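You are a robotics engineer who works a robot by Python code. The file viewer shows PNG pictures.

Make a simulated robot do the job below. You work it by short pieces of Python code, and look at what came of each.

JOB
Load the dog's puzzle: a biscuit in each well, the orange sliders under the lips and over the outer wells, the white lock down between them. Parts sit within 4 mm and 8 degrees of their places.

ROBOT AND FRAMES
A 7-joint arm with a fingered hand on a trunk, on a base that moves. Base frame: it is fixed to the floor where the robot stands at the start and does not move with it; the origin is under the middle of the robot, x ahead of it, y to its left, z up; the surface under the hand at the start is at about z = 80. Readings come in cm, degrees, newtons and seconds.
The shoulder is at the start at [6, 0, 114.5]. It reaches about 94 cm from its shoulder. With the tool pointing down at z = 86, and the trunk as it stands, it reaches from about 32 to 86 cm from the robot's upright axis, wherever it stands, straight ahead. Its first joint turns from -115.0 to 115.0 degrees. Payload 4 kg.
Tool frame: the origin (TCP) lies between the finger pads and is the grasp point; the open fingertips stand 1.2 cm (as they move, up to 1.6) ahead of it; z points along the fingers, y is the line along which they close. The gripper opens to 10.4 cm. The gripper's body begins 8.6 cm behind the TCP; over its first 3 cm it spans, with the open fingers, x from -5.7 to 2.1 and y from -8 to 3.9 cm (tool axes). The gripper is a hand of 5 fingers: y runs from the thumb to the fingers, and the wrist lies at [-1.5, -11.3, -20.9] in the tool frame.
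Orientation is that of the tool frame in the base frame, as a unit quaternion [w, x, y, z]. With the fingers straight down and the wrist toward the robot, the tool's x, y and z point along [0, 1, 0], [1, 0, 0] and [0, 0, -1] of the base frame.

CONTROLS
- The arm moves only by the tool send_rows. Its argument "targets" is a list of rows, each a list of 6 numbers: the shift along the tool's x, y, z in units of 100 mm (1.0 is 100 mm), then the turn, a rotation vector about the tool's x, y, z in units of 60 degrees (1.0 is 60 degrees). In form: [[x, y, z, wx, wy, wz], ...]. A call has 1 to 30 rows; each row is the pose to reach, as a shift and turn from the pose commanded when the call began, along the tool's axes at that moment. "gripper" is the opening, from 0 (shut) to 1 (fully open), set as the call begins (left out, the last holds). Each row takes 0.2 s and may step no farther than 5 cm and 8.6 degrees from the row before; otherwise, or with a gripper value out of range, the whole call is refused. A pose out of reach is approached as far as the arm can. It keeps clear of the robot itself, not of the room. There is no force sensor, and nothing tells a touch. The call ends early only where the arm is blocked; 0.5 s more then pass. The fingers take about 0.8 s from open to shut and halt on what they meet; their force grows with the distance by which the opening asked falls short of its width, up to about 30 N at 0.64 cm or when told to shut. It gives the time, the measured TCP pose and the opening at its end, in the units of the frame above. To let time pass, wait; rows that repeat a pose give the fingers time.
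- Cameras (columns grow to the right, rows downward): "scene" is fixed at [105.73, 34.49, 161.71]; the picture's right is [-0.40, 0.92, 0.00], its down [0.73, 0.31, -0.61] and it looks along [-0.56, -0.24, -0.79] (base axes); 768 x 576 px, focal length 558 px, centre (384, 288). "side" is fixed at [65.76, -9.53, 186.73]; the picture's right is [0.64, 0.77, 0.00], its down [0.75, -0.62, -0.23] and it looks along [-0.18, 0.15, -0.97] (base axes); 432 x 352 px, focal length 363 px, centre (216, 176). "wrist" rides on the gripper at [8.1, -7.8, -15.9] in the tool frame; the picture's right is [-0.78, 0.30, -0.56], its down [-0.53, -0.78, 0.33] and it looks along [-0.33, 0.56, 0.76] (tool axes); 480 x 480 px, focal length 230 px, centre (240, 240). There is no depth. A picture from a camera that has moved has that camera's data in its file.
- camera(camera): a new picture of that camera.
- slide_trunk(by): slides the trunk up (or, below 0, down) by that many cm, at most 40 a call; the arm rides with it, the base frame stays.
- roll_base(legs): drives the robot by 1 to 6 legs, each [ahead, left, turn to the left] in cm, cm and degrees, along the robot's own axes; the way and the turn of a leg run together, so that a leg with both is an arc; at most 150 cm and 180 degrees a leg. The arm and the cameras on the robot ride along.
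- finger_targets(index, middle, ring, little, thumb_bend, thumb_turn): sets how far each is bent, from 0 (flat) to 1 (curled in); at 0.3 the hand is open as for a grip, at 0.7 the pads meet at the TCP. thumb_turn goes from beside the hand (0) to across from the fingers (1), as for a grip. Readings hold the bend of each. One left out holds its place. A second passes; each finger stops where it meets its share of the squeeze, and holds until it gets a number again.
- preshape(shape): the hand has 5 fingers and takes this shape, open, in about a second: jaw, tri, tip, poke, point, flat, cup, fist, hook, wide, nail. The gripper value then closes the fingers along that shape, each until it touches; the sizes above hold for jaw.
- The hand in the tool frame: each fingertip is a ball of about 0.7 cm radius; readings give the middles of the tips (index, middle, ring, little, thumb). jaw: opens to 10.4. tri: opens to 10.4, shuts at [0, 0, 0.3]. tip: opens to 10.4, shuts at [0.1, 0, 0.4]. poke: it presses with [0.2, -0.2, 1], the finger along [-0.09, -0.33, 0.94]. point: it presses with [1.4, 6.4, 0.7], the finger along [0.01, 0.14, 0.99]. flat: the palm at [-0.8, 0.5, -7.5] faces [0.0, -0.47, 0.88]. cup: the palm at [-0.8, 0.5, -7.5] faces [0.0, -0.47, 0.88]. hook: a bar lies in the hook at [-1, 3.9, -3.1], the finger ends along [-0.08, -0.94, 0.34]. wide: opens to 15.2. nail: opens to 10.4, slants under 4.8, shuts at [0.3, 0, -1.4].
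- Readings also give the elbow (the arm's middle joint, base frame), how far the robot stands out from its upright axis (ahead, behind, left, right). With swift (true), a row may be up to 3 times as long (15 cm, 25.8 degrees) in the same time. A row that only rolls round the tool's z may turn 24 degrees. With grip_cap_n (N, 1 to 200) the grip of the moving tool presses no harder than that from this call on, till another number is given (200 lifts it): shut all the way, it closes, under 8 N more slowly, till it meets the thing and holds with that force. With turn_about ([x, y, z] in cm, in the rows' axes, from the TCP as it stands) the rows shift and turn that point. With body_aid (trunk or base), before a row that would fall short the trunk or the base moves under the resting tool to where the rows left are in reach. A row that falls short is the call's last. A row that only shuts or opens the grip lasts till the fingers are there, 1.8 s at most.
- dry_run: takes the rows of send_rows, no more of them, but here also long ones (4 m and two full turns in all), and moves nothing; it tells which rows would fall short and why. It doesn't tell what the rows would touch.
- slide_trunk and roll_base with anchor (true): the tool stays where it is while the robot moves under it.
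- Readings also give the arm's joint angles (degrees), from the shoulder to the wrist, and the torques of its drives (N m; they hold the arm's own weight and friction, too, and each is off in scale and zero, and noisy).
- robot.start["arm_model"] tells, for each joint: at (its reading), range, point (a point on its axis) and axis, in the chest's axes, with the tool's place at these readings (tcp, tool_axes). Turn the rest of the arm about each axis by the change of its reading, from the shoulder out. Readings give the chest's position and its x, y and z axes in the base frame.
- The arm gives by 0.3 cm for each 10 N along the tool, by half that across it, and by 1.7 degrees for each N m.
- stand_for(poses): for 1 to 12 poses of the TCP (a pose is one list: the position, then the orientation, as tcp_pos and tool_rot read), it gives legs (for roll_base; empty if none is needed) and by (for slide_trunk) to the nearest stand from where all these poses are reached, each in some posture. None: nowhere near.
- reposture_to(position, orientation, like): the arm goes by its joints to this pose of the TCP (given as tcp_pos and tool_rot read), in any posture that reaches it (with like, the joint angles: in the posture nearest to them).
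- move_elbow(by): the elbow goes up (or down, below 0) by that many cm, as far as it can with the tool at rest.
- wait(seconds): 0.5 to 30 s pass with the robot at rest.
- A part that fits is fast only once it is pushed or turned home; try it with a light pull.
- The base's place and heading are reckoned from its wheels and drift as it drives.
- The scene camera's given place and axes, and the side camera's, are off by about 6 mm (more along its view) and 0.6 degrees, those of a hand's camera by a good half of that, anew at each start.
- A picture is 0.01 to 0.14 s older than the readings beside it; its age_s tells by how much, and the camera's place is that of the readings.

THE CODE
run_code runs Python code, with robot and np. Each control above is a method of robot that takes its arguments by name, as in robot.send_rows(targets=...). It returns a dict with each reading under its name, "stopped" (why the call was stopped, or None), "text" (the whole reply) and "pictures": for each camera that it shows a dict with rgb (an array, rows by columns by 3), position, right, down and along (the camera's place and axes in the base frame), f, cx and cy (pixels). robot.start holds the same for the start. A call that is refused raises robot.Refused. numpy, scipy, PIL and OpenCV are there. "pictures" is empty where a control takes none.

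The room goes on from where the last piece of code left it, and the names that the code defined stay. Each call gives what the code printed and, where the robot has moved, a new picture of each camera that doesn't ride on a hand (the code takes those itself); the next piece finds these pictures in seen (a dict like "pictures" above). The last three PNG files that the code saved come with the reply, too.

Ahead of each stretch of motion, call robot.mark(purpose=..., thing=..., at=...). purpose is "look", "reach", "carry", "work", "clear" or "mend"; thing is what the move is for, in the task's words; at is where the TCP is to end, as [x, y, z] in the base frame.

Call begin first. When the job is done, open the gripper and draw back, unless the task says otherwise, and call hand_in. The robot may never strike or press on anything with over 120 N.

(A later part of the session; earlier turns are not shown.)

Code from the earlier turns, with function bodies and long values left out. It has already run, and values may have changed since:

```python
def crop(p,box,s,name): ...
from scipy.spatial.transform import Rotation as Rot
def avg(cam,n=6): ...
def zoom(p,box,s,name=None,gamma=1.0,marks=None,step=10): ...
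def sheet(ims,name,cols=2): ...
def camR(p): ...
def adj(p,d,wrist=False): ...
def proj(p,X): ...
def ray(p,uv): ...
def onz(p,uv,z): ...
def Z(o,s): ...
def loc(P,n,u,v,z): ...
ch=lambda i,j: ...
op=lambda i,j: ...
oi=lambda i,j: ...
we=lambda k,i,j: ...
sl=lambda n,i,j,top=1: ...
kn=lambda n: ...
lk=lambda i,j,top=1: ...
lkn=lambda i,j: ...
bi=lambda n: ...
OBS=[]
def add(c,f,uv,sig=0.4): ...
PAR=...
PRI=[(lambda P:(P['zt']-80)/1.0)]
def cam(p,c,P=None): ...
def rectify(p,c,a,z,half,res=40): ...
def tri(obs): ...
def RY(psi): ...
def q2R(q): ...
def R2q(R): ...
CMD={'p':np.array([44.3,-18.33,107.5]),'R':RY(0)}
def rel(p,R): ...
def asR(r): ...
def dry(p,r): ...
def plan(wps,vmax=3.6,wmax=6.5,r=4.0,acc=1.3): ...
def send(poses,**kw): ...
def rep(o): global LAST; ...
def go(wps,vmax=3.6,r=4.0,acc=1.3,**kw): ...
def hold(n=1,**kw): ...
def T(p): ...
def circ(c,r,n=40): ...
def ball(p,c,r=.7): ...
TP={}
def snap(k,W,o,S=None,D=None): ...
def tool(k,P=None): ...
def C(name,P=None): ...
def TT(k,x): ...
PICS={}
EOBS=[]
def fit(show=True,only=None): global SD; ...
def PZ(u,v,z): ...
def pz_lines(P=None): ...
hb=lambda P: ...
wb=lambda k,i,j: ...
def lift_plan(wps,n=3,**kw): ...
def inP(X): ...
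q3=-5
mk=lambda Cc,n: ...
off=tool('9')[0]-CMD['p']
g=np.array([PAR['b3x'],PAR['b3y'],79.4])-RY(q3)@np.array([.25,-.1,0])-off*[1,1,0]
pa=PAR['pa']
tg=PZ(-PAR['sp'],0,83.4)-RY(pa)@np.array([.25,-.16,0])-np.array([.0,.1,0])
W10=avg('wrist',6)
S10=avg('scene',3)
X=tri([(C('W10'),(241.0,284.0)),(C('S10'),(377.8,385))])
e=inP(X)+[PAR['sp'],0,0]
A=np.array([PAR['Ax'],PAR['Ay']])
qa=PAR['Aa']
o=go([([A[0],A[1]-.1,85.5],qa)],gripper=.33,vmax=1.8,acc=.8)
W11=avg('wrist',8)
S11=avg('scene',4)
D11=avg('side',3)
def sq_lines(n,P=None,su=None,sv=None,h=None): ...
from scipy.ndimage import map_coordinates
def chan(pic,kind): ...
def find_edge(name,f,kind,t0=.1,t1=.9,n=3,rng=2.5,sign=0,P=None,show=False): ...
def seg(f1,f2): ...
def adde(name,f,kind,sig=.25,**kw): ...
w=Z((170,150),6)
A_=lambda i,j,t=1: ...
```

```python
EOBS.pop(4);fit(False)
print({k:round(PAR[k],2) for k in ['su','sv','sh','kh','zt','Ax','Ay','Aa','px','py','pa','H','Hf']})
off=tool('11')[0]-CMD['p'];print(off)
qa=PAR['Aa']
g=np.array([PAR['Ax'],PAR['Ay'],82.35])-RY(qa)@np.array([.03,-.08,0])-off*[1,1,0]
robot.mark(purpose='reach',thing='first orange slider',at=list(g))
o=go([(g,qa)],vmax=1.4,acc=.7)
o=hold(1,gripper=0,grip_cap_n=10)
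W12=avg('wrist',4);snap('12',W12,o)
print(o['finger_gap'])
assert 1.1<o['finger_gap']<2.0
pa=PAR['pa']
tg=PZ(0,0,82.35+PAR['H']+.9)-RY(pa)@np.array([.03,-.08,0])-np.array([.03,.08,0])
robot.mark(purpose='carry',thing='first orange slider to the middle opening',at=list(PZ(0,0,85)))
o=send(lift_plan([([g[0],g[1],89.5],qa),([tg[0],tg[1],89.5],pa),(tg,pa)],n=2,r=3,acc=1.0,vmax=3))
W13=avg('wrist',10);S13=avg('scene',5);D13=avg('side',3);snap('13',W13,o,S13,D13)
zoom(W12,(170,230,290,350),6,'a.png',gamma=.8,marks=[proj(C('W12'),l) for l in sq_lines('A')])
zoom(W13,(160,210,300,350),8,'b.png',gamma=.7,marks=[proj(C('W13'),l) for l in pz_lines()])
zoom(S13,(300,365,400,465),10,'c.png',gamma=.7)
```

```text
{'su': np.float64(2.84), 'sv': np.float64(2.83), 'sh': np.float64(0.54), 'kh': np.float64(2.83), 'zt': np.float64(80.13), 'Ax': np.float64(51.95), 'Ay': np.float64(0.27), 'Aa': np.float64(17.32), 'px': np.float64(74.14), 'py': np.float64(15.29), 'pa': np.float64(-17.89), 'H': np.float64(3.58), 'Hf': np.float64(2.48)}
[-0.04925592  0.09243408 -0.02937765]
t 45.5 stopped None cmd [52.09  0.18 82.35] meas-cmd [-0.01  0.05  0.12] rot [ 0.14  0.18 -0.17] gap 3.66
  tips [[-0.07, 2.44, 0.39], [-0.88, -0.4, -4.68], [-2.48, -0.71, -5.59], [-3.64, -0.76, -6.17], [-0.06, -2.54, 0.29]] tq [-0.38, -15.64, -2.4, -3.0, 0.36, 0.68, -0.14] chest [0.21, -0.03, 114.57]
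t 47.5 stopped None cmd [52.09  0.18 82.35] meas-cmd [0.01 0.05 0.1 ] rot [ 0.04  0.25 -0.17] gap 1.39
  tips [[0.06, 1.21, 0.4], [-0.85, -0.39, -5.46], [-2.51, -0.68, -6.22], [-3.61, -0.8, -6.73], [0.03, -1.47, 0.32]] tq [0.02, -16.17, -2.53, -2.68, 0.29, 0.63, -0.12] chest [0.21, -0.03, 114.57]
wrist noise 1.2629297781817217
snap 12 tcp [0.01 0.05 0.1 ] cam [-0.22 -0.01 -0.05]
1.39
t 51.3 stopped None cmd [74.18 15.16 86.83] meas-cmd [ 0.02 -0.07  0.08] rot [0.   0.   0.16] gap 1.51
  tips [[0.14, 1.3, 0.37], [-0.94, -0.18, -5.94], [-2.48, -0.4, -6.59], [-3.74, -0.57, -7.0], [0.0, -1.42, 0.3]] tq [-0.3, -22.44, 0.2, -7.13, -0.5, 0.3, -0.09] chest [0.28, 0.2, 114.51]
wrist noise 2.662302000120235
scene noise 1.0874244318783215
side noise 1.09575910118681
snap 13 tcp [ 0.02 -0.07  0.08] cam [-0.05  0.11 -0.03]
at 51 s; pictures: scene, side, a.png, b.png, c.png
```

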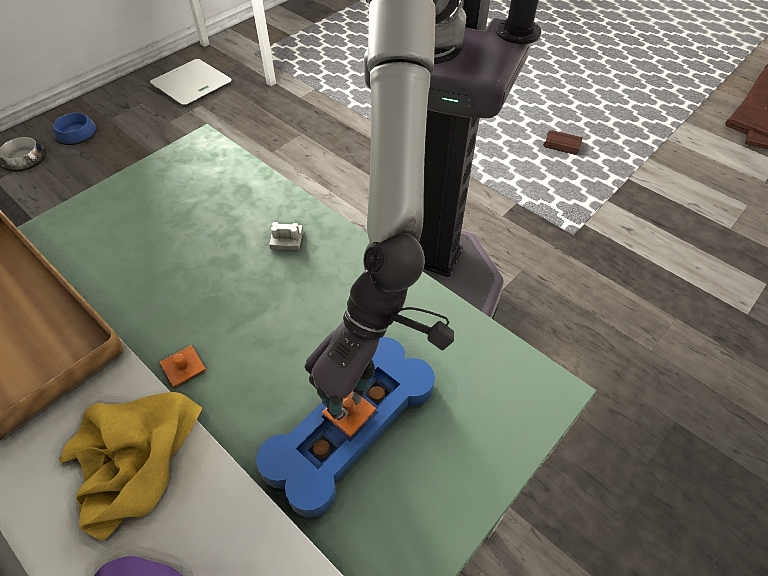

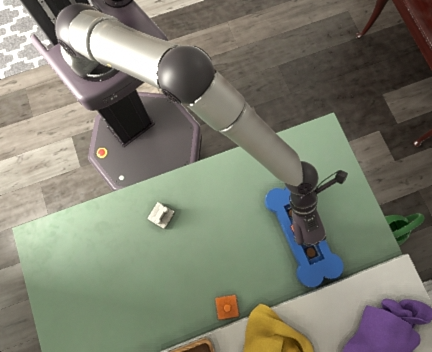

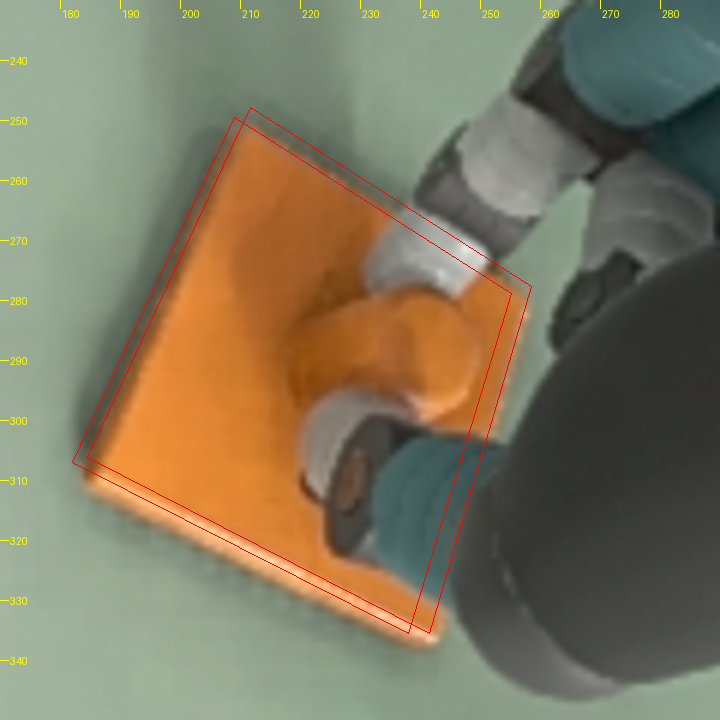

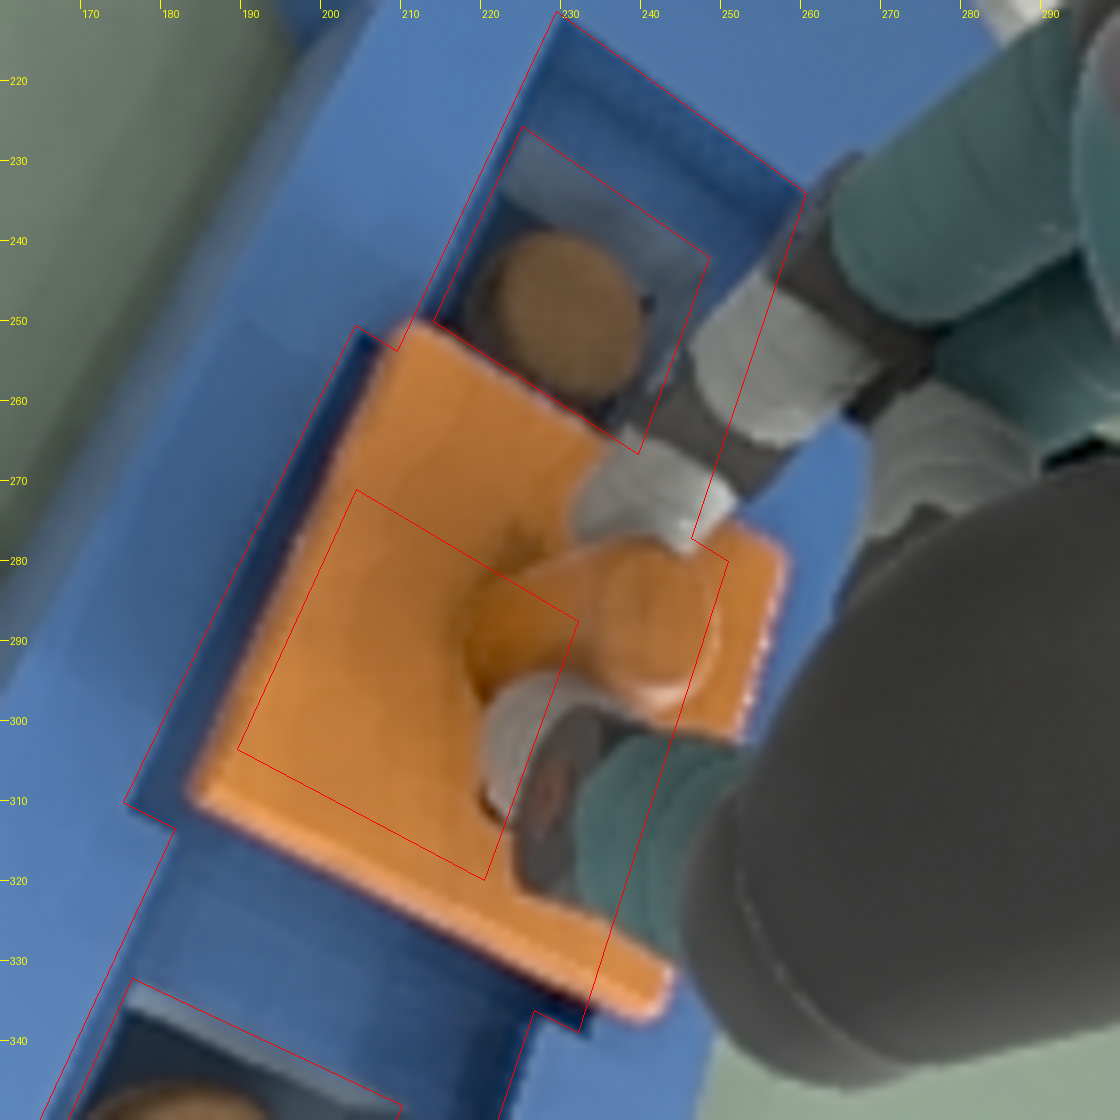

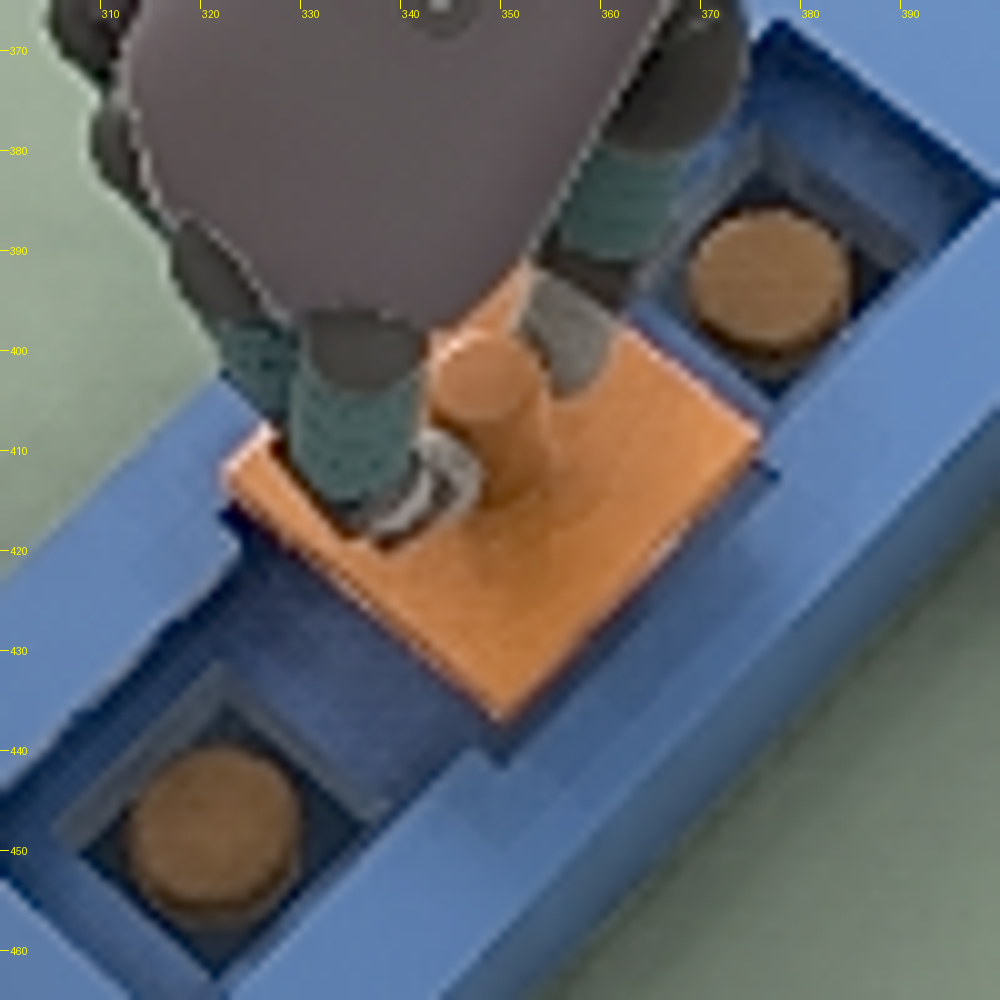

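```python
def Hp(n,x,y,z):
    def f(P):
        R=Rot.from_euler('z',P['pa']+P[n+'a'],degrees=True).as_matrix()@Rot.from_rotvec(np.radians([P[n+'ru'],P[n+'rv'],0])).as_matrix()
        g=lambda t:(t(P) if callable(t) else t)
        return loc(P,'p',P[n+'u'],P[n+'v'],P['zt']+P['Hf']+P[n+'z'])+R@np.array([g(x),g(y),g(z)])
    return f
def Hs(n,i,j,t=1): return Hp(n,lambda P:i*P['su'],lambda P:j*P['sv'],lambda P:t*P['sh'])
def Hk(n): return Hp(n,0,0,lambda P:P['kh'])
def newH(n,**kw):
    for k in ['u','v','z','a','ru','rv']: PAR[n+k]=kw.get(k,0.)
def H_lines(n,F=None):
    F=F or Hs
    return [np.array([F(n,i,j,t)(PAR) for i,j in [(-1,-1),(1,-1),(1,1),(-1,1),(-1,-1)]]) for t in (0,1)]
def showH(n): print(n,'  '.join(f"{k}={PAR[n+k]:.2f}±{SD.get(n+k,0):.2f}" for k in ['u','v','z','a','ru','rv']))
def pz_edges(name,which,show=True,sig=.3):
    E={'farL':seg(oi(1,1),ch(1,1)),'farR':seg(oi(1,-1),ch(1,-1)),'nearL':seg(ch(-1,1),oi(-1,1)),'nearR':seg(ch(-1,-1),oi(-1,-1)),'opL':seg(op(-1,1),op(1,1)),'opR':seg(op(-1,-1),op(1,-1)),'far':seg(ch(1,-1),ch(1,1)),'near':seg(ch(-1,-1),ch(-1,1)),
       'snL':seg(oi(-1,1),op(-1,1)),'sfL':seg(oi(1,1),op(1,1)),'snR':seg(oi(-1,-1),op(-1,-1)),'sfR':seg(oi(1,-1),op(1,-1))}
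    for k in which:
        kw={}
        if isinstance(k,tuple): k,kw=k[0],dict(t0=k[1],t1=k[2])
        if k[0]=='s': kw=dict(t0=.3,t1=.7,n=1)
        else: kw['n']=2
        if show: print(k,end=' ')
        adde(name,E[k],'B',sig=sig*(1.3 if k[0]=='s' else 1),rng=1.8,show=show,**kw)
newH('h13',z=2.0)
w=Z((160,210),8);s=Z((300,365),10);n0=len(OBS)
for f,uv in [(Hs('h13',1,1),(405,316)),(Hs('h13',1,-1),(793,555)),(Hs('h13',-1,1,0),(184,800)),(Hs('h13',-1,-1,0),(652,1030)),(Hk('h13'),(655,620))]: add('W13',f,w(*uv),.8)
for f,uv in [(Hs('h13',1,-1),(220,468)),(Hs('h13',-1,1),(765,432)),(Hs('h13',1,1),(500,715)),(Hk('h13'),(485,375))]: add('S13',f,s(*uv),.6)
for f,uv in [(ch(1,1),(560,14)),(op(1,1),(360,330)),(op(-1,1),(125,806)),(op(-1,-1),(585,1036))]: add('W13',f,w(*uv),.8)
fit(False);showH('h13')
n='h13'
adde('W13',seg(Hs(n,1,1),Hs(n,1,-1)),'R',t0=.08,t1=.42,n=2,show=True)
adde('W13',seg(Hs(n,1,-1),Hs(n,-1,-1)),'R',t0=.08,t1=.38,n=2,show=True)
adde('W13',seg(Hs(n,-1,1,0),Hs(n,-1,-1,0)),'R',show=True)
adde('W13',seg(Hs(n,-1,1),Hs(n,1,1)),'R',show=True,sig=.5)
adde('S13',seg(Hs(n,-1,1),Hs(n,1,1)),'R',show=True,sig=.4)
adde('S13',seg(Hs(n,1,1),Hs(n,1,-1)),'R',show=True,sig=.4)
adde('S13',seg(Hs(n,-1,1),Hs(n,-1,-1)),'R',t0=.08,t1=.45,n=2,show=True,sig=.4)
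pz_edges('W13',['farL','opL','nearL','nearR','near','far','snL'])
pz_edges('S11',['farL','farR','opL','opR','nearL','nearR','near','far','snL','snR','sfR'])
pz_edges('W3',['farL','opL','nearL',('nearR',.1,.75),'near','snL'])
fit();showH('h13');print(tool('13')[0]-CMD['p'])
zoom(W13,(160,230,280,350),9,'a.png',gamma=.7,marks=[proj(C('W13'),l) for l in pz_lines()[:1]+H_lines(n)])
zoom(S13,(310,380,390,450),12,'b.png',gamma=.7,marks=[proj(C('S13'),l) for l in pz_lines()[:1]+H_lines(n)])
```

```text
h13 u=-0.09±0.04  v=-0.11±0.05  z=2.10±0.12  a=0.71±0.54  ru=-1.25±1.09  rv=1.31±1.23
W13 -0.54 69.8 | W13 -0.41 64.2 | 
W13 0.3 78.7 | W13 0.39 75.7 | 
W13 -0.16 -85.6 | W13 0.04 -91.3 | W13 0.19 -96.5 | 
W13 -2.03 48.0 | W13 -1.9 51.7 | W13 -1.82 56.5 | 
S13 -0.83 52.8 | S13 -1.37 79.9 | S13 -0.91 64.3 | 
S13 0.15 52.4 | S13 -1.41 69.4 | S13 -0.31 68.1 | 
S13 -0.58 -108.5 | S13 -0.65 -111.9 | 
farL W13 0.1 -35.1 | W13 0.17 -45.0 | 
opL W13 0.11 -21.2 | W13 0.11 -26.5 | 
nearL W13 -0.01 -44.4 | W13 -0.01 -35.6 | 
nearR W13 0.57 62.2 | W13 0.64 55.5 | 
near W13 -0.69 -68.7 | W13 -0.74 -65.8 | 
far W13 0.24 30.9 | W13 0.24 31.6 | 
snL W13 -0.32 -39.4 | 
farL S11 -0.18 -40.7 | S11 -0.22 -52.6 | 
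farR S11 -0.2 57.0 | S11 -0.21 63.7 | 
opL S11 -0.11 -45.6 | S11 -0.1 -37.5 | 
opR S11 0.11 94.1 | S11 0.12 102.6 | 
nearL S11 -0.03 -78.1 | S11 -0.07 -43.1 | 
nearR S11 0.07 73.7 | S11 0.04 73.6 | 
near S11 -0.05 -85.8 | S11 -0.07 -83.3 | 
far S11 0.15 87.0 | S11 0.19 58.3 | 
snL S11 -0.18 -63.0 | 
snR S11 -0.16 81.1 | 
sfR S11 0.03 -98.2 | 
farL W3 -0.21 -33.7 | W3 -0.21 -43.3 | 
opL W3 -0.13 -27.6 | W3 -0.12 -27.3 | 
nearL W3 -0.12 -44.5 | W3 -0.2 -34.4 | 
nearR W3 0.42 60.8 | W3 0.39 54.1 | 
near W3 -0.57 -66.9 | W3 -0.63 -62.1 | 
snL W3 -0.32 -35.7 | 
px=74.13±0.07  py=15.31±0.09  pa=-17.86±0.10  L=8.90±0.02  Wl=2.32±0.01  Lo=3.03±0.01  Wo=2.94±0.01  H=3.54±0.09  Hf=2.44±0.09  sp=6.01±0.02  wh=1.72±0.01  zt=80.21±0.13  Ax=51.96±0.08  Ay=0.28±0.09  Aa=17.39±0.31  Bx=75.95±0.08  By=-14.58±0.10  Ba=-30.41±0.59  su=2.86±0.01  sv=2.85±0.01  sh=0.41±0.08  kh=2.81±0.10  lx=43.96±0.08  ly=-13.08±0.09  la=20.17±0.42  lu=2.86±0.03  lv=2.88±0.03  lh=1.23±0.11  lH=3.43±0.10  bu=0.61±0.04  bv=1.92±0.03  bh=0.88±0.09  b1x=36.55±0.09  b1y=-35.90±0.12  b2x=68.47±0.09  b2y=30.95±0.10  b3x=56.34±0.10  b3y=40.51±0.11  S0_=0.12±0.23  S1_=-0.07±0.23  S2_=0.86±0.20  S3_=0.05±0.13  S4_=-0.14±0.13  S5_=-0.15±0.10  D0_=-0.05±0.40  D1_=-0.31±0.45  D2_=-0.56±0.22  D3_=0.33±0.24  D4_=-0.22±0.20  D5_=0.04±0.10  W0_=0.09±0.07  W1_=-0.25±0.08  W2_=0.16±0.14  W3_=0.34±0.13  W4_=-0.35±0.14  W5_=-0.07±0.11  hx=0.28±0.10  hy=-0.15±0.08  hz=-1.38±0.16  wd=1.55±0.08  h13u=-0.05±0.02  h13v=-0.02±0.03  h13z=2.10±0.09  h13a=0.49±0.39  h13ru=-1.39±0.67  h13rv=0.31±0.87
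rms 0.5469906918892143
139 W11 [173.57142857 308.57142857] [-0.50925601  1.6851779 ]
edge 9 S13 [[343.6, 430.1], [335.0, 424.8], [328.2, 417.5]] [ 0.51 -1.1  -0.04]
h13 u=-0.05±0.02  v=-0.02±0.03  z=2.10±0.09  a=0.49±0.39  ru=-1.39±0.67  rv=0.31±0.87
[ 0.04191659  0.04151363 -0.04975697]
at 51 s; pictures: a.png, b.png
```

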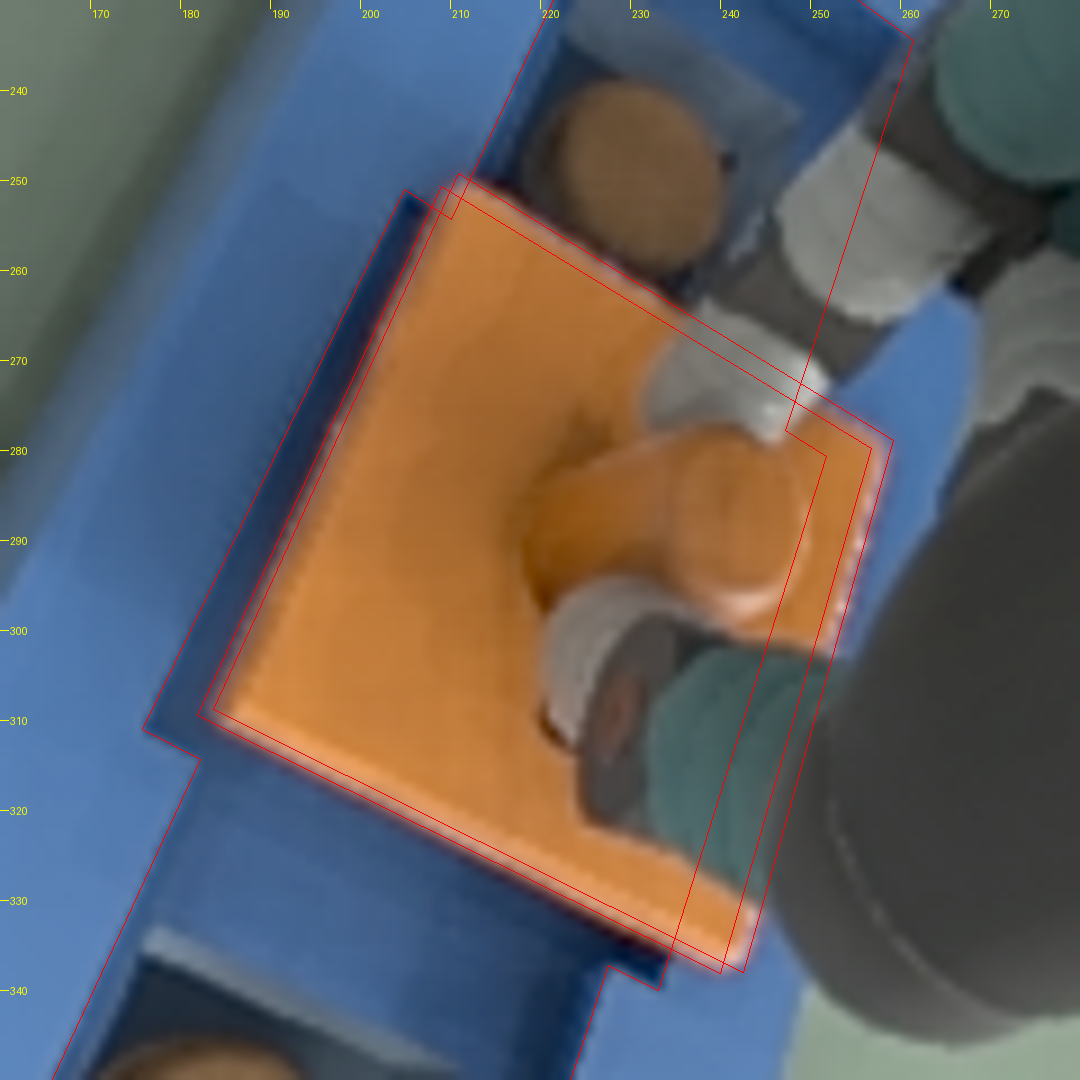

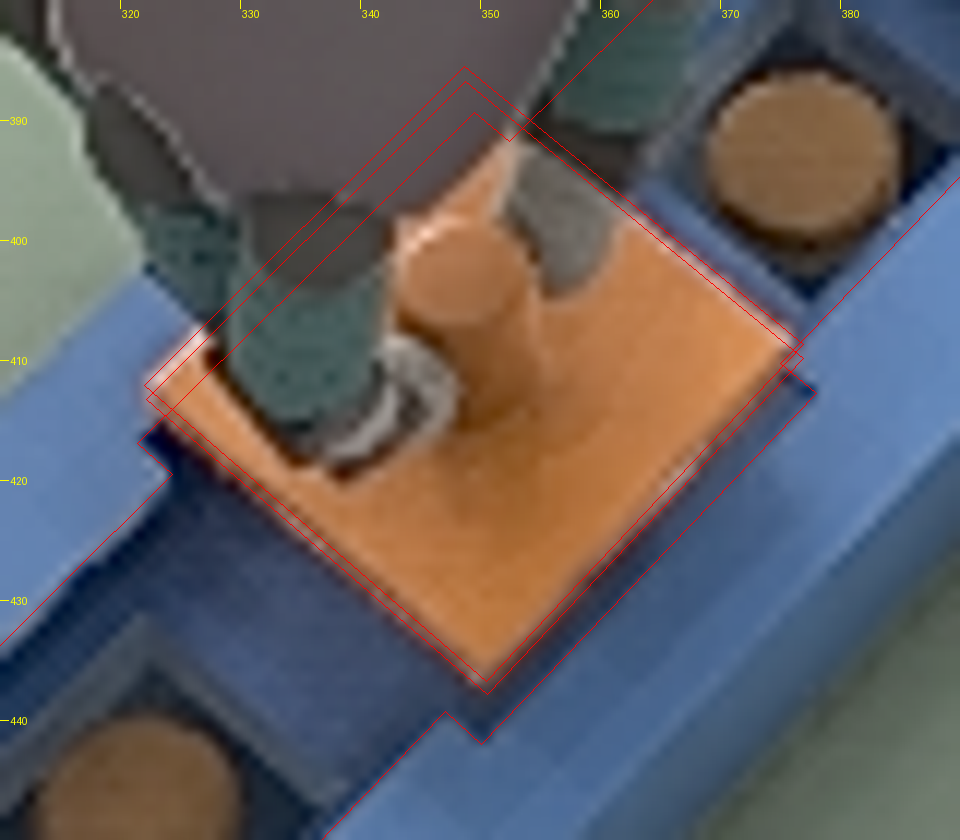

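```python
for i,e in enumerate(EOBS[:12]): print(i,e[0],e[2].round(1).tolist())
del EOBS[4:11]
def prof(name,f,t0,t1,rng=5):
    Cc=C(name);A,B=f(PAR);a,b=proj(Cc,np.array([A,B]));d=(b-a)/np.linalg.norm(b-a);nn=np.array([-d[1],d[0]]);s=np.arange(-rng,rng+.01,.5)
    q=proj(Cc,A+np.linspace(t0,t1,60)[:,None]*(B-A));pts=q[:,None,:]+s[None,:,None]*nn
    return s,[map_coordinates(chan(PICS[name][0],k),[pts[...,1]-.5,pts[...,0]-.5],order=3).mean(0) for k in('L','ob')]
import matplotlib
```

```text
0 W11 [[209.6, 263.5], [221.5, 270.8], [232.9, 277.7]]
1 W11 [[239.3, 292.3], [236.4, 300.8]]
2 W11 [[183.3, 316.6], [196.4, 323.1], [209.0, 329.3]]
3 W11 [[180.3, 296.0], [187.2, 281.5], [193.7, 268.1]]
4 W13 [[220.2, 254.8], [228.6, 260.1]]
5 W13 [[257.0, 287.3], [254.7, 295.3]]
6 W13 [[197.6, 317.1], [213.2, 324.9], [228.1, 332.4]]
7 W13 [[190.3, 292.9], [197.7, 276.5], [204.4, 261.5]]
8 S13 [[371.2, 414.8], [364.6, 422.6], [357.2, 429.9]]
9 S13 [[343.6, 430.1], [335.0, 424.8], [328.2, 417.5]]
10 S13 [[371.2, 404.2], [365.9, 400.0]]
11 W13 [[216.7, 240.5], [224.7, 223.5]]
Traceback (most recent call last):
  File "code23", line 8, in <module>
    import matplotlib
ModuleNotFoundError: No module named 'matplotlib'
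at 51 s; pictures: none, as the robot has not moved
```

```python
np.set_printoptions(linewidth=200,suppress=True)
n='h13'
for name,f,t0,t1,lab in [('W13',seg(Hs(n,1,1),Hs(n,1,-1)),.08,.42,'far'),('W13',seg(Hs(n,1,-1),Hs(n,-1,-1)),.08,.38,'right'),('W13',seg(Hs(n,-1,-1),Hs(n,-1,1)),.2,.9,'near'),('W13',seg(Hs(n,-1,1),Hs(n,1,1)),.1,.9,'left'),
 ('S13',seg(Hs(n,1,1),Hs(n,1,-1)),.1,.8,'far'),('S13',seg(Hs(n,-1,-1),Hs(n,-1,1)),.55,.9,'near'),('S13',seg(Hs(n,-1,1),Hs(n,1,1)),.1,.9,'left')]:
    s,(L,c)=prof(name,f,t0,t1,4);print(name,lab);print('  s',s);print('  L',L.round());print('  c',c.round())
```

```text
W13 far
  s [-4.  -3.5 -3.  -2.5 -2.  -1.5 -1.  -0.5  0.   0.5  1.   1.5  2.   2.5  3.   3.5  4. ]
  L [ 37.  34.  32.  29.  25.  22.  24.  41.  68.  92. 103. 103. 101.  99.  98.  98.  97.]
  c [ 23.  21.  18.  15.  14.  14.  19.  29.  44.  64.  84. 101. 114. 121. 125. 126. 126.]
W13 right
  s [-4.  -3.5 -3.  -2.5 -2.  -1.5 -1.  -0.5  0.   0.5  1.   1.5  2.   2.5  3.   3.5  4. ]
  L [ 67.  70.  73.  74.  73.  69.  68.  78. 101. 125. 131. 118. 106. 103. 104. 104. 104.]
  c [-60. -67. -73. -76. -74. -66. -48. -22.  11.  47.  80. 105. 122. 131. 135. 136. 135.]
W13 near
  s [-4.  -3.5 -3.  -2.5 -2.  -1.5 -1.  -0.5  0.   0.5  1.   1.5  2.   2.5  3.   3.5  4. ]
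  L [ 38.  37.  33.  34.  47.  75. 110. 133. 141. 142. 144. 142. 133. 123. 117. 116. 117.]
  c [-46. -41. -30. -13.  11.  41.  72. 100. 124. 140. 149. 152. 152. 150. 148. 147. 146.]
W13 left
  s [-4.  -3.5 -3.  -2.5 -2.  -1.5 -1.  -0.5  0.   0.5  1.   1.5  2.   2.5  3.   3.5  4. ]
  L [ 24.  24.  24.  23.  23.  30.  45.  63.  76.  81.  85.  90.  95. 101. 105. 106. 105.]
  c [-39. -36. -32. -27. -17.  -3.  15.  35.  56.  75.  92. 105. 115. 122. 127. 130. 131.]
S13 far
  s [-4.  -3.5 -3.  -2.5 -2.  -1.5 -1.  -0.5  0.   0.5  1.   1.5  2.   2.5  3.   3.5  4. ]
  L [ 36.  34.  34.  33.  27.  29.  51.  70.  74.  88. 111. 119. 115. 112. 105.  91.  80.]
  c [-31. -30. -27. -23. -13.   2.  22.  46.  70.  91. 106. 115. 117. 114. 108.  99.  90.]
S13 near
  s [-4.  -3.5 -3.  -2.5 -2.  -1.5 -1.  -0.5  0.   0.5  1.   1.5  2.   2.5  3.   3.5  4. ]
  L [ 22.  25.  44.  68.  75.  68.  59.  53.  75. 122. 142. 127. 116. 118. 118. 118. 117.]
  c [ -4. -16. -29. -41. -49. -49. -38. -15.  18.  55.  88. 111. 124. 129. 130. 129. 127.]
S13 left
  s [-4.  -3.5 -3.  -2.5 -2.  -1.5 -1.  -0.5  0.   0.5  1.   1.5  2.   2.5  3.   3.5  4. ]
  L [ 58.  48.  39.  39.  39.  35.  39.  59.  80.  90.  98. 109. 114. 111. 108. 107. 106.]
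  c [-49. -44. -38. -32. -24. -12.   6.  30.  57.  82. 102. 116. 123. 127. 128. 128. 127.]
at 51 s; pictures: none, as the robot has not moved
```

```python
def edge_at(name,fref,fobs,t0,t1,soff,n=2,sig=.25,kind='L',rng=.7):
    # outline near offset soff from reference segment, measured in pieces
    Cc=C(name);A,B=fref(PAR);a,b=proj(Cc,np.array([A,B]));d=(b-a)/np.linalg.norm(b-a);nn=np.array([-d[1],d[0]]);ts=np.linspace(t0,t1,n+1);out=[];img=chan(PICS[name][0],kind)
    s=np.arange(-2,2.01,.1)+soff
    for i in range(n):
        q=proj(Cc,A+np.linspace(ts[i],ts[i+1],40)[:,None]*(B-A));pts=q[:,None,:]+s[None,:,None]*nn
        pr=map_coordinates(img,[pts[...,1]-.5,pts[...,0]-.5],order=3).mean(0);g=np.abs(pr[10:]-pr[:-10]);sg=(s[10:]+s[:-10])/2
        j=np.argmax(np.where(np.abs(sg-soff)<=rng,g,-1));out.append(q.mean(0)+sg[j]*nn);print(round(sg[j],2),end=' ')
    print('|',end=' ');EOBS.append((name,fobs,np.array(out),sig))
n='h13';E=lambda a,b,t:seg(Hs(n,*a,t),Hs(n,*b,t))
for name,a,b,t,t0,t1,so,k in [('W13',(1,1),(1,-1),1,.08,.42,-.1,2),('W13',(1,-1),(-1,-1),1,.08,.38,0,2),('W13',(-1,-1),(-1,1),0,.2,.9,-1.3,3),('W13',(-1,1),(1,1),0,.1,.9,-.7,3),
 ('S13',(1,1),(1,-1),0,.1,.8,-1.1,2),('S13',(-1,-1),(-1,1),1,.55,.9,.15,1),('S13',(-1,1),(1,1),0,.1,.9,-.5,2)]:
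    edge_at(name,E(a,b,1),E(a,b,t),t0,t1,so,k)
PRI.append(lambda P:(P['sh']-.6)/.04)
fit();showH('h13');print(tool('13')[0]-CMD['p'])
```

```text
-0.1 -0.1 | 0.0 0.0 | -1.4 -1.3 -1.2 | -0.8 -0.8 -0.9 | -1.0 -1.1 | 0.25 | -0.5 -0.4 | px=74.13±0.07  py=15.31±0.09  pa=-17.86±0.10  L=8.91±0.02  Wl=2.32±0.01  Lo=3.03±0.01  Wo=2.94±0.01  H=3.64±0.07  Hf=2.55±0.07  sp=6.01±0.02  wh=1.72±0.01  zt=80.12±0.12  Ax=51.95±0.07  Ay=0.29±0.09  Aa=17.33±0.31  Bx=75.95±0.08  By=-14.55±0.10  Ba=-30.43±0.60  su=2.84±0.01  sv=2.84±0.01  sh=0.58±0.04  kh=2.90±0.07  lx=43.96±0.08  ly=-13.08±0.09  la=20.14±0.42  lu=2.85±0.03  lv=2.89±0.03  lh=1.31±0.10  lH=3.51±0.09  bu=0.61±0.04  bv=1.92±0.03  bh=0.96±0.08  b1x=36.54±0.09  b1y=-35.90±0.11  b2x=68.45±0.09  b2y=30.96±0.10  b3x=56.32±0.10  b3y=40.52±0.11  S0_=0.11±0.23  S1_=-0.15±0.23  S2_=0.85±0.20  S3_=0.01±0.13  S4_=-0.13±0.13  S5_=-0.15±0.10  D0_=-0.01±0.39  D1_=-0.31±0.45  D2_=-0.55±0.22  D3_=0.34±0.24  D4_=-0.23±0.20  D5_=0.03±0.10  W0_=0.09±0.07  W1_=-0.24±0.08  W2_=0.14±0.14  W3_=0.35±0.13  W4_=-0.33±0.14  W5_=-0.06±0.11  hx=0.28±0.10  hy=-0.16±0.08  hz=-1.39±0.16  wd=1.56±0.08  h13u=-0.04±0.02  h13v=-0.08±0.02  h13z=1.95±0.06  h13a=0.65±0.35  h13ru=-0.19±0.64  h13rv=0.56±0.80
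rms 0.5339739311864392
157 W13 [241.5  338.75] [-2.18974838 -0.90547922]
h13 u=-0.04±0.02  v=-0.08±0.02  z=1.95±0.06  a=0.65±0.35  ru=-0.19±0.64  rv=0.56±0.80
[ 0.0405213   0.0403528  -0.04156836]
at 51 s; pictures: none, as the robot has not moved
```

```python
def psi(): return np.degrees(np.arctan2(CMD['R'][1,1],CMD['R'][0,1]))
def dP(du,dv,dz):
    a=np.radians(PAR['pa']);return CMD['p']+np.array([du*np.cos(a)-dv*np.sin(a),du*np.sin(a)+dv*np.cos(a),dz])
def track(k,guess,F=None,edges=None,pz=('farL','opL','nearL','nearR','near','far','snL'),o=None,show=False,pri=None,kind='L'):
    F=F or Hs
    if k not in TP:
        W=avg('wrist',10);S=avg('scene',5);snap(k,W,o or LAST,S)
    n='h'+k;newH(n,**guess);n0=len(EOBS);p0=len(PRI)
    PRI.append(lambda P:np.array([(P[n+'ru']-guess.get('ru',0))/1.5,(P[n+'rv']-guess.get('rv',0))/1.5,(P[n+'z']-guess['z'])/.15]))
    E=lambda a,b,t:seg(F(n,*a,t),F(n,*b,t))
    edges=edges or [('W',(1,1),(1,-1),1,.08,.42,2),('W',(1,-1),(-1,-1),1,.08,.38,2),('W',(-1,-1),(-1,1),0,.2,.9,3),('W',(-1,1),(1,1),0,.1,.9,3),('S',(1,1),(1,-1),0,.1,.8,2),('S',(-1,-1),(-1,1),1,.55,.9,1),('S',(-1,1),(1,1),0,.1,.9,2)]
    only=lambda key:key.startswith(n) or key.startswith('t'+k+'_')
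    for it,rng in enumerate((1.5,.8)):
        del EOBS[n0:]
        pz_edges('W'+k,pz,show=False)
        if it==0: fit(False,only)
        for c,a,b,t,t0,t1,m in edges:
            adde(c+k,E(a,b,t),kind,t0=t0,t1=t1,n=m,rng=rng,sign=1 if c=='W' or True else 0,show=show and it==1) if False else adde(c+k,E(a,b,t),kind,t0=t0,t1=t1,n=m,rng=rng,show=show and it==1)
        fit(False,only)
    showH(n);print('tool-cmd',(tool(k)[0]-CMD['p']).round(2))
    return n
def view(k,F=None,wb=(170,230,290,350),sb=(310,380,390,460)):
    n='h'+k
    sheet([zoom(PICS['W'+k][0],wb,6,gamma=.7),zoom(PICS['S'+k][0],sb,9,gamma=.7),zoom(PICS['W'+k][0],wb,6,gamma=.7,marks=[proj(C('W'+k),l) for l in pz_lines()[:1]+H_lines(n,F)]),zoom(PICS['S'+k][0],sb,9,gamma=.7,marks=[proj(C('S'+k),l) for l in pz_lines()[:1]+H_lines(n,F)])],'a.png')
q=psi()-.55
p0=CMD['p'].copy();p1=dP(.04,.08,-.65)
o=send([(p0+(p1-p0)*[.7,.7,.5],q),(p1,q)])
track('14',dict(z=1.28),show=True);view('14')
```

```text
t 52.0 stopped None cmd [74.24 15.22 86.18] meas-cmd [ 0.04 -0.11  0.02] rot [0.03 0.16 0.05] gap 1.51
  tips [[0.14, 1.3, 0.37], [-0.94, -0.18, -5.94], [-2.48, -0.4, -6.59], [-3.74, -0.57, -7.0], [0.0, -1.42, 0.3]] tq [-0.23, -22.45, 0.23, -7.23, -0.51, 0.15, -0.08] chest [0.28, 0.2, 114.51]
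wrist noise 2.8112413349400383
scene noise 1.0868092740792212
snap 14 tcp [ 0.04 -0.11  0.02] cam [-0.12  0.13  0.06]
W14 0.12 48.2 | W14 0.06 42.4 | 
W14 -0.01 49.6 | W14 0.06 43.9 | 
W14 0.05 64.1 | W14 0.09 56.2 | W14 0.12 51.8 | 
W14 -0.14 29.5 | W14 -0.1 35.9 | W14 -0.02 36.8 | 
S14 -0.01 36.4 | S14 0.01 42.2 | 
S14 0.28 82.3 | 
S14 0.31 32.4 | S14 0.16 56.6 | 
h14 u=-0.01±0.02  v=-0.01±0.02  z=1.32±0.04  a=-0.23±0.43  ru=0.00±0.54  rv=0.88±0.79
tool-cmd [ 0.04  0.03 -0.03]
at 52 s; pictures: scene, side, a.png
```

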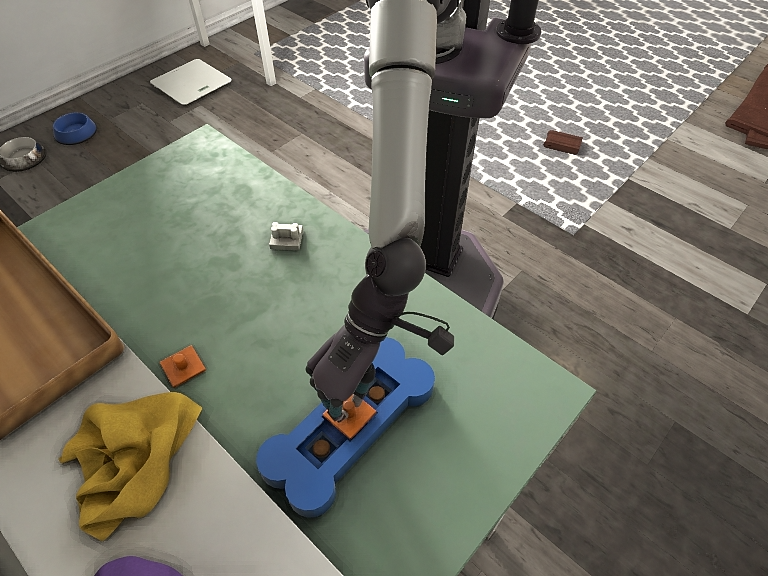

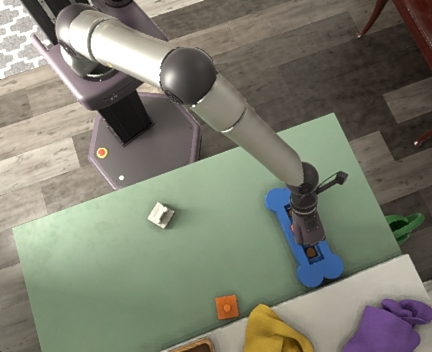

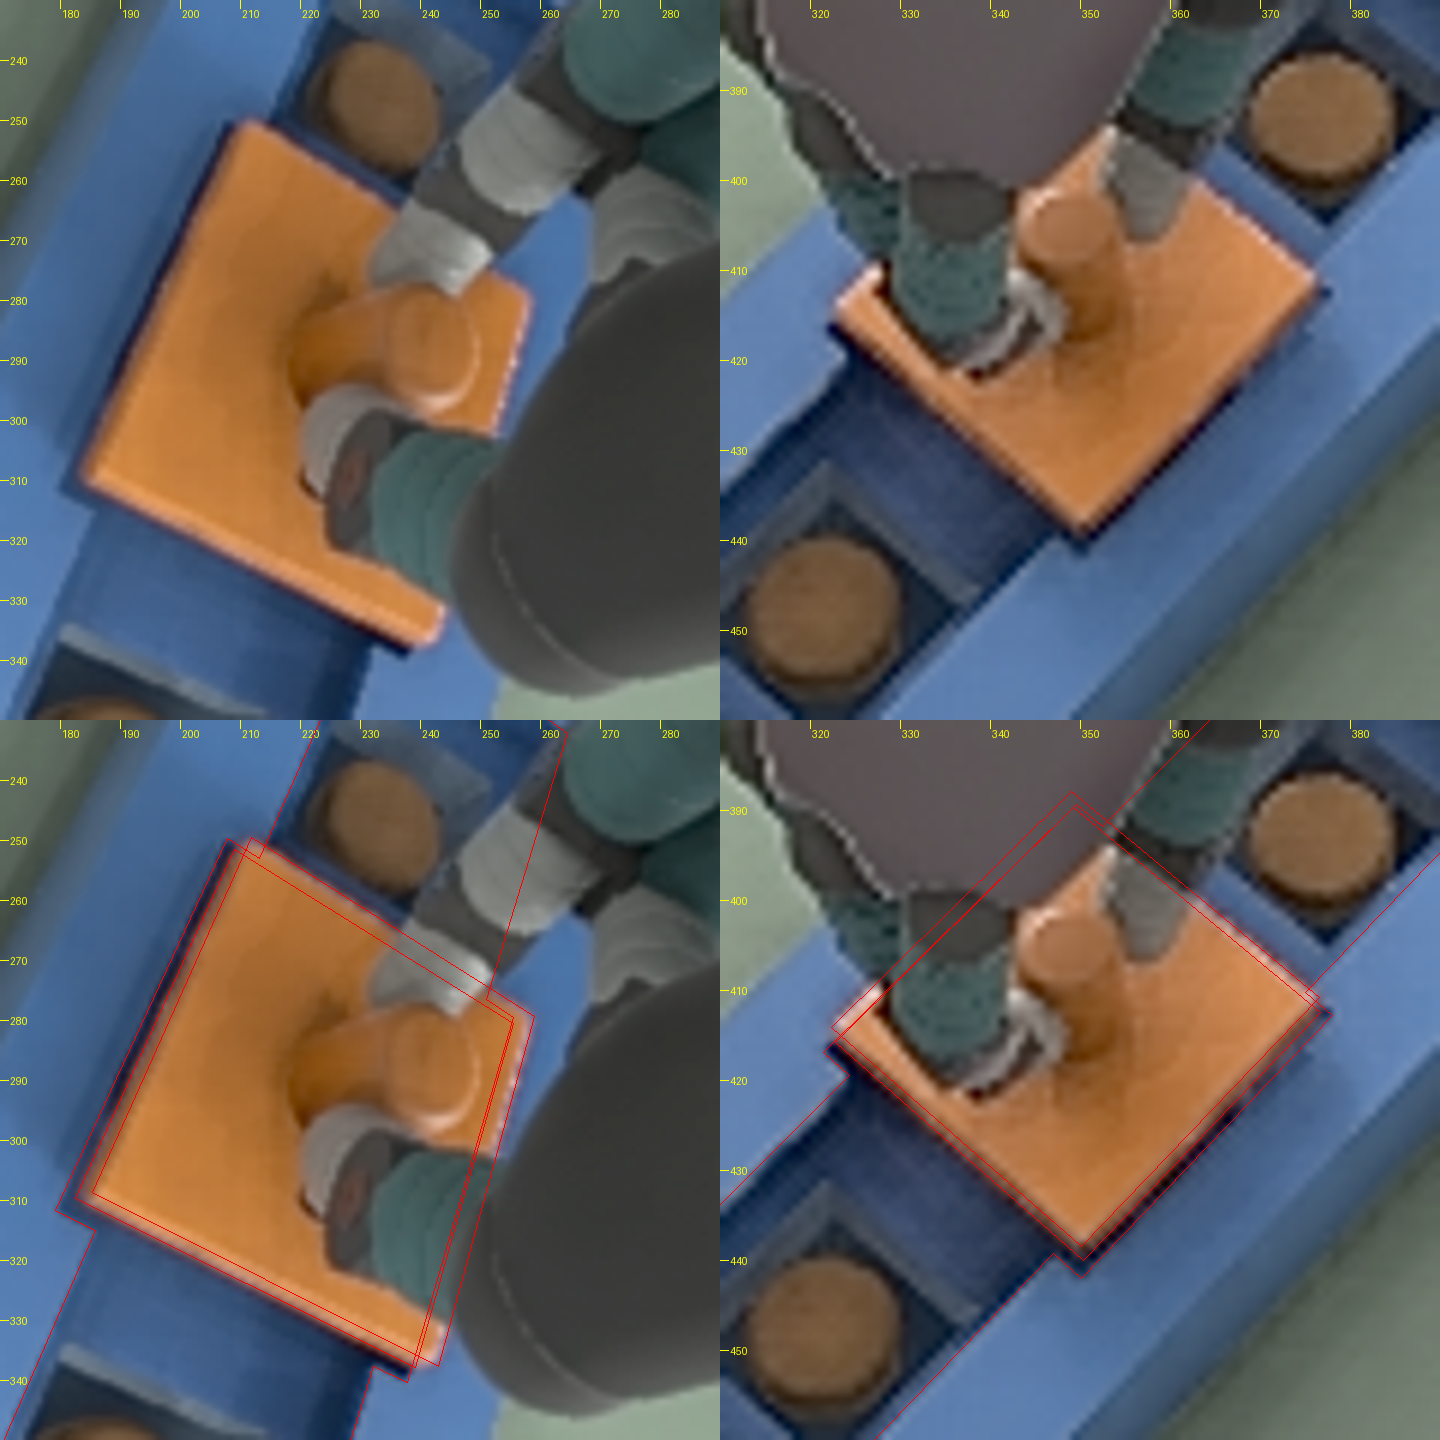

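```python
q=psi()+.1
o=send([(dP(0,0,-d),q) for d in (.35,.7,1.0,1.28)])
track('15',dict(z=.04),edges=[('W',(1,-1),(-1,-1),1,.08,.38,2),('W',(1,1),(1,-1),1,.15,.42,2),('W',(-1,-1),(-1,1),0,.2,.8,3),('S',(1,1),(1,-1),0,.2,.8,2),('S',(-1,-1),(-1,1),1,.55,.85,1)],show=True);view('15')
```

```text
t 53.2 stopped None cmd [74.24 15.22 84.9 ] meas-cmd [0.02 0.13 0.03] rot [ 0.03  0.16 -0.05] gap 1.51
  tips [[0.14, 1.3, 0.37], [-0.94, -0.18, -5.94], [-2.48, -0.4, -6.59], [-3.74, -0.57, -7.0], [0.0, -1.42, 0.3]] tq [-0.49, -22.71, 0.2, -6.71, -0.52, 0.27, -0.08] chest [0.28, 0.2, 114.51]
wrist noise 1.6972287592424673
scene noise 1.0878040093766377
snap 15 tcp [0.02 0.13 0.03] cam [-0.03  0.08  0.01]
W15 -0.04 38.8 | W15 0.04 45.7 | 
W15 0.11 37.5 | W15 0.11 38.2 | 
W15 0.1 40.9 | W15 0.03 37.4 | W15 0.17 34.0 | 
S15 0.6 38.7 | S15 0.09 24.8 | 
S15 0.35 80.5 | 
h15 u=-0.08±0.02  v=0.10±0.06  z=0.12±0.06  a=0.18±0.77  ru=-0.94±1.46  rv=1.46±0.92
tool-cmd [0.01 0.14 0.01]
at 53 s; pictures: scene, side, a.png
```

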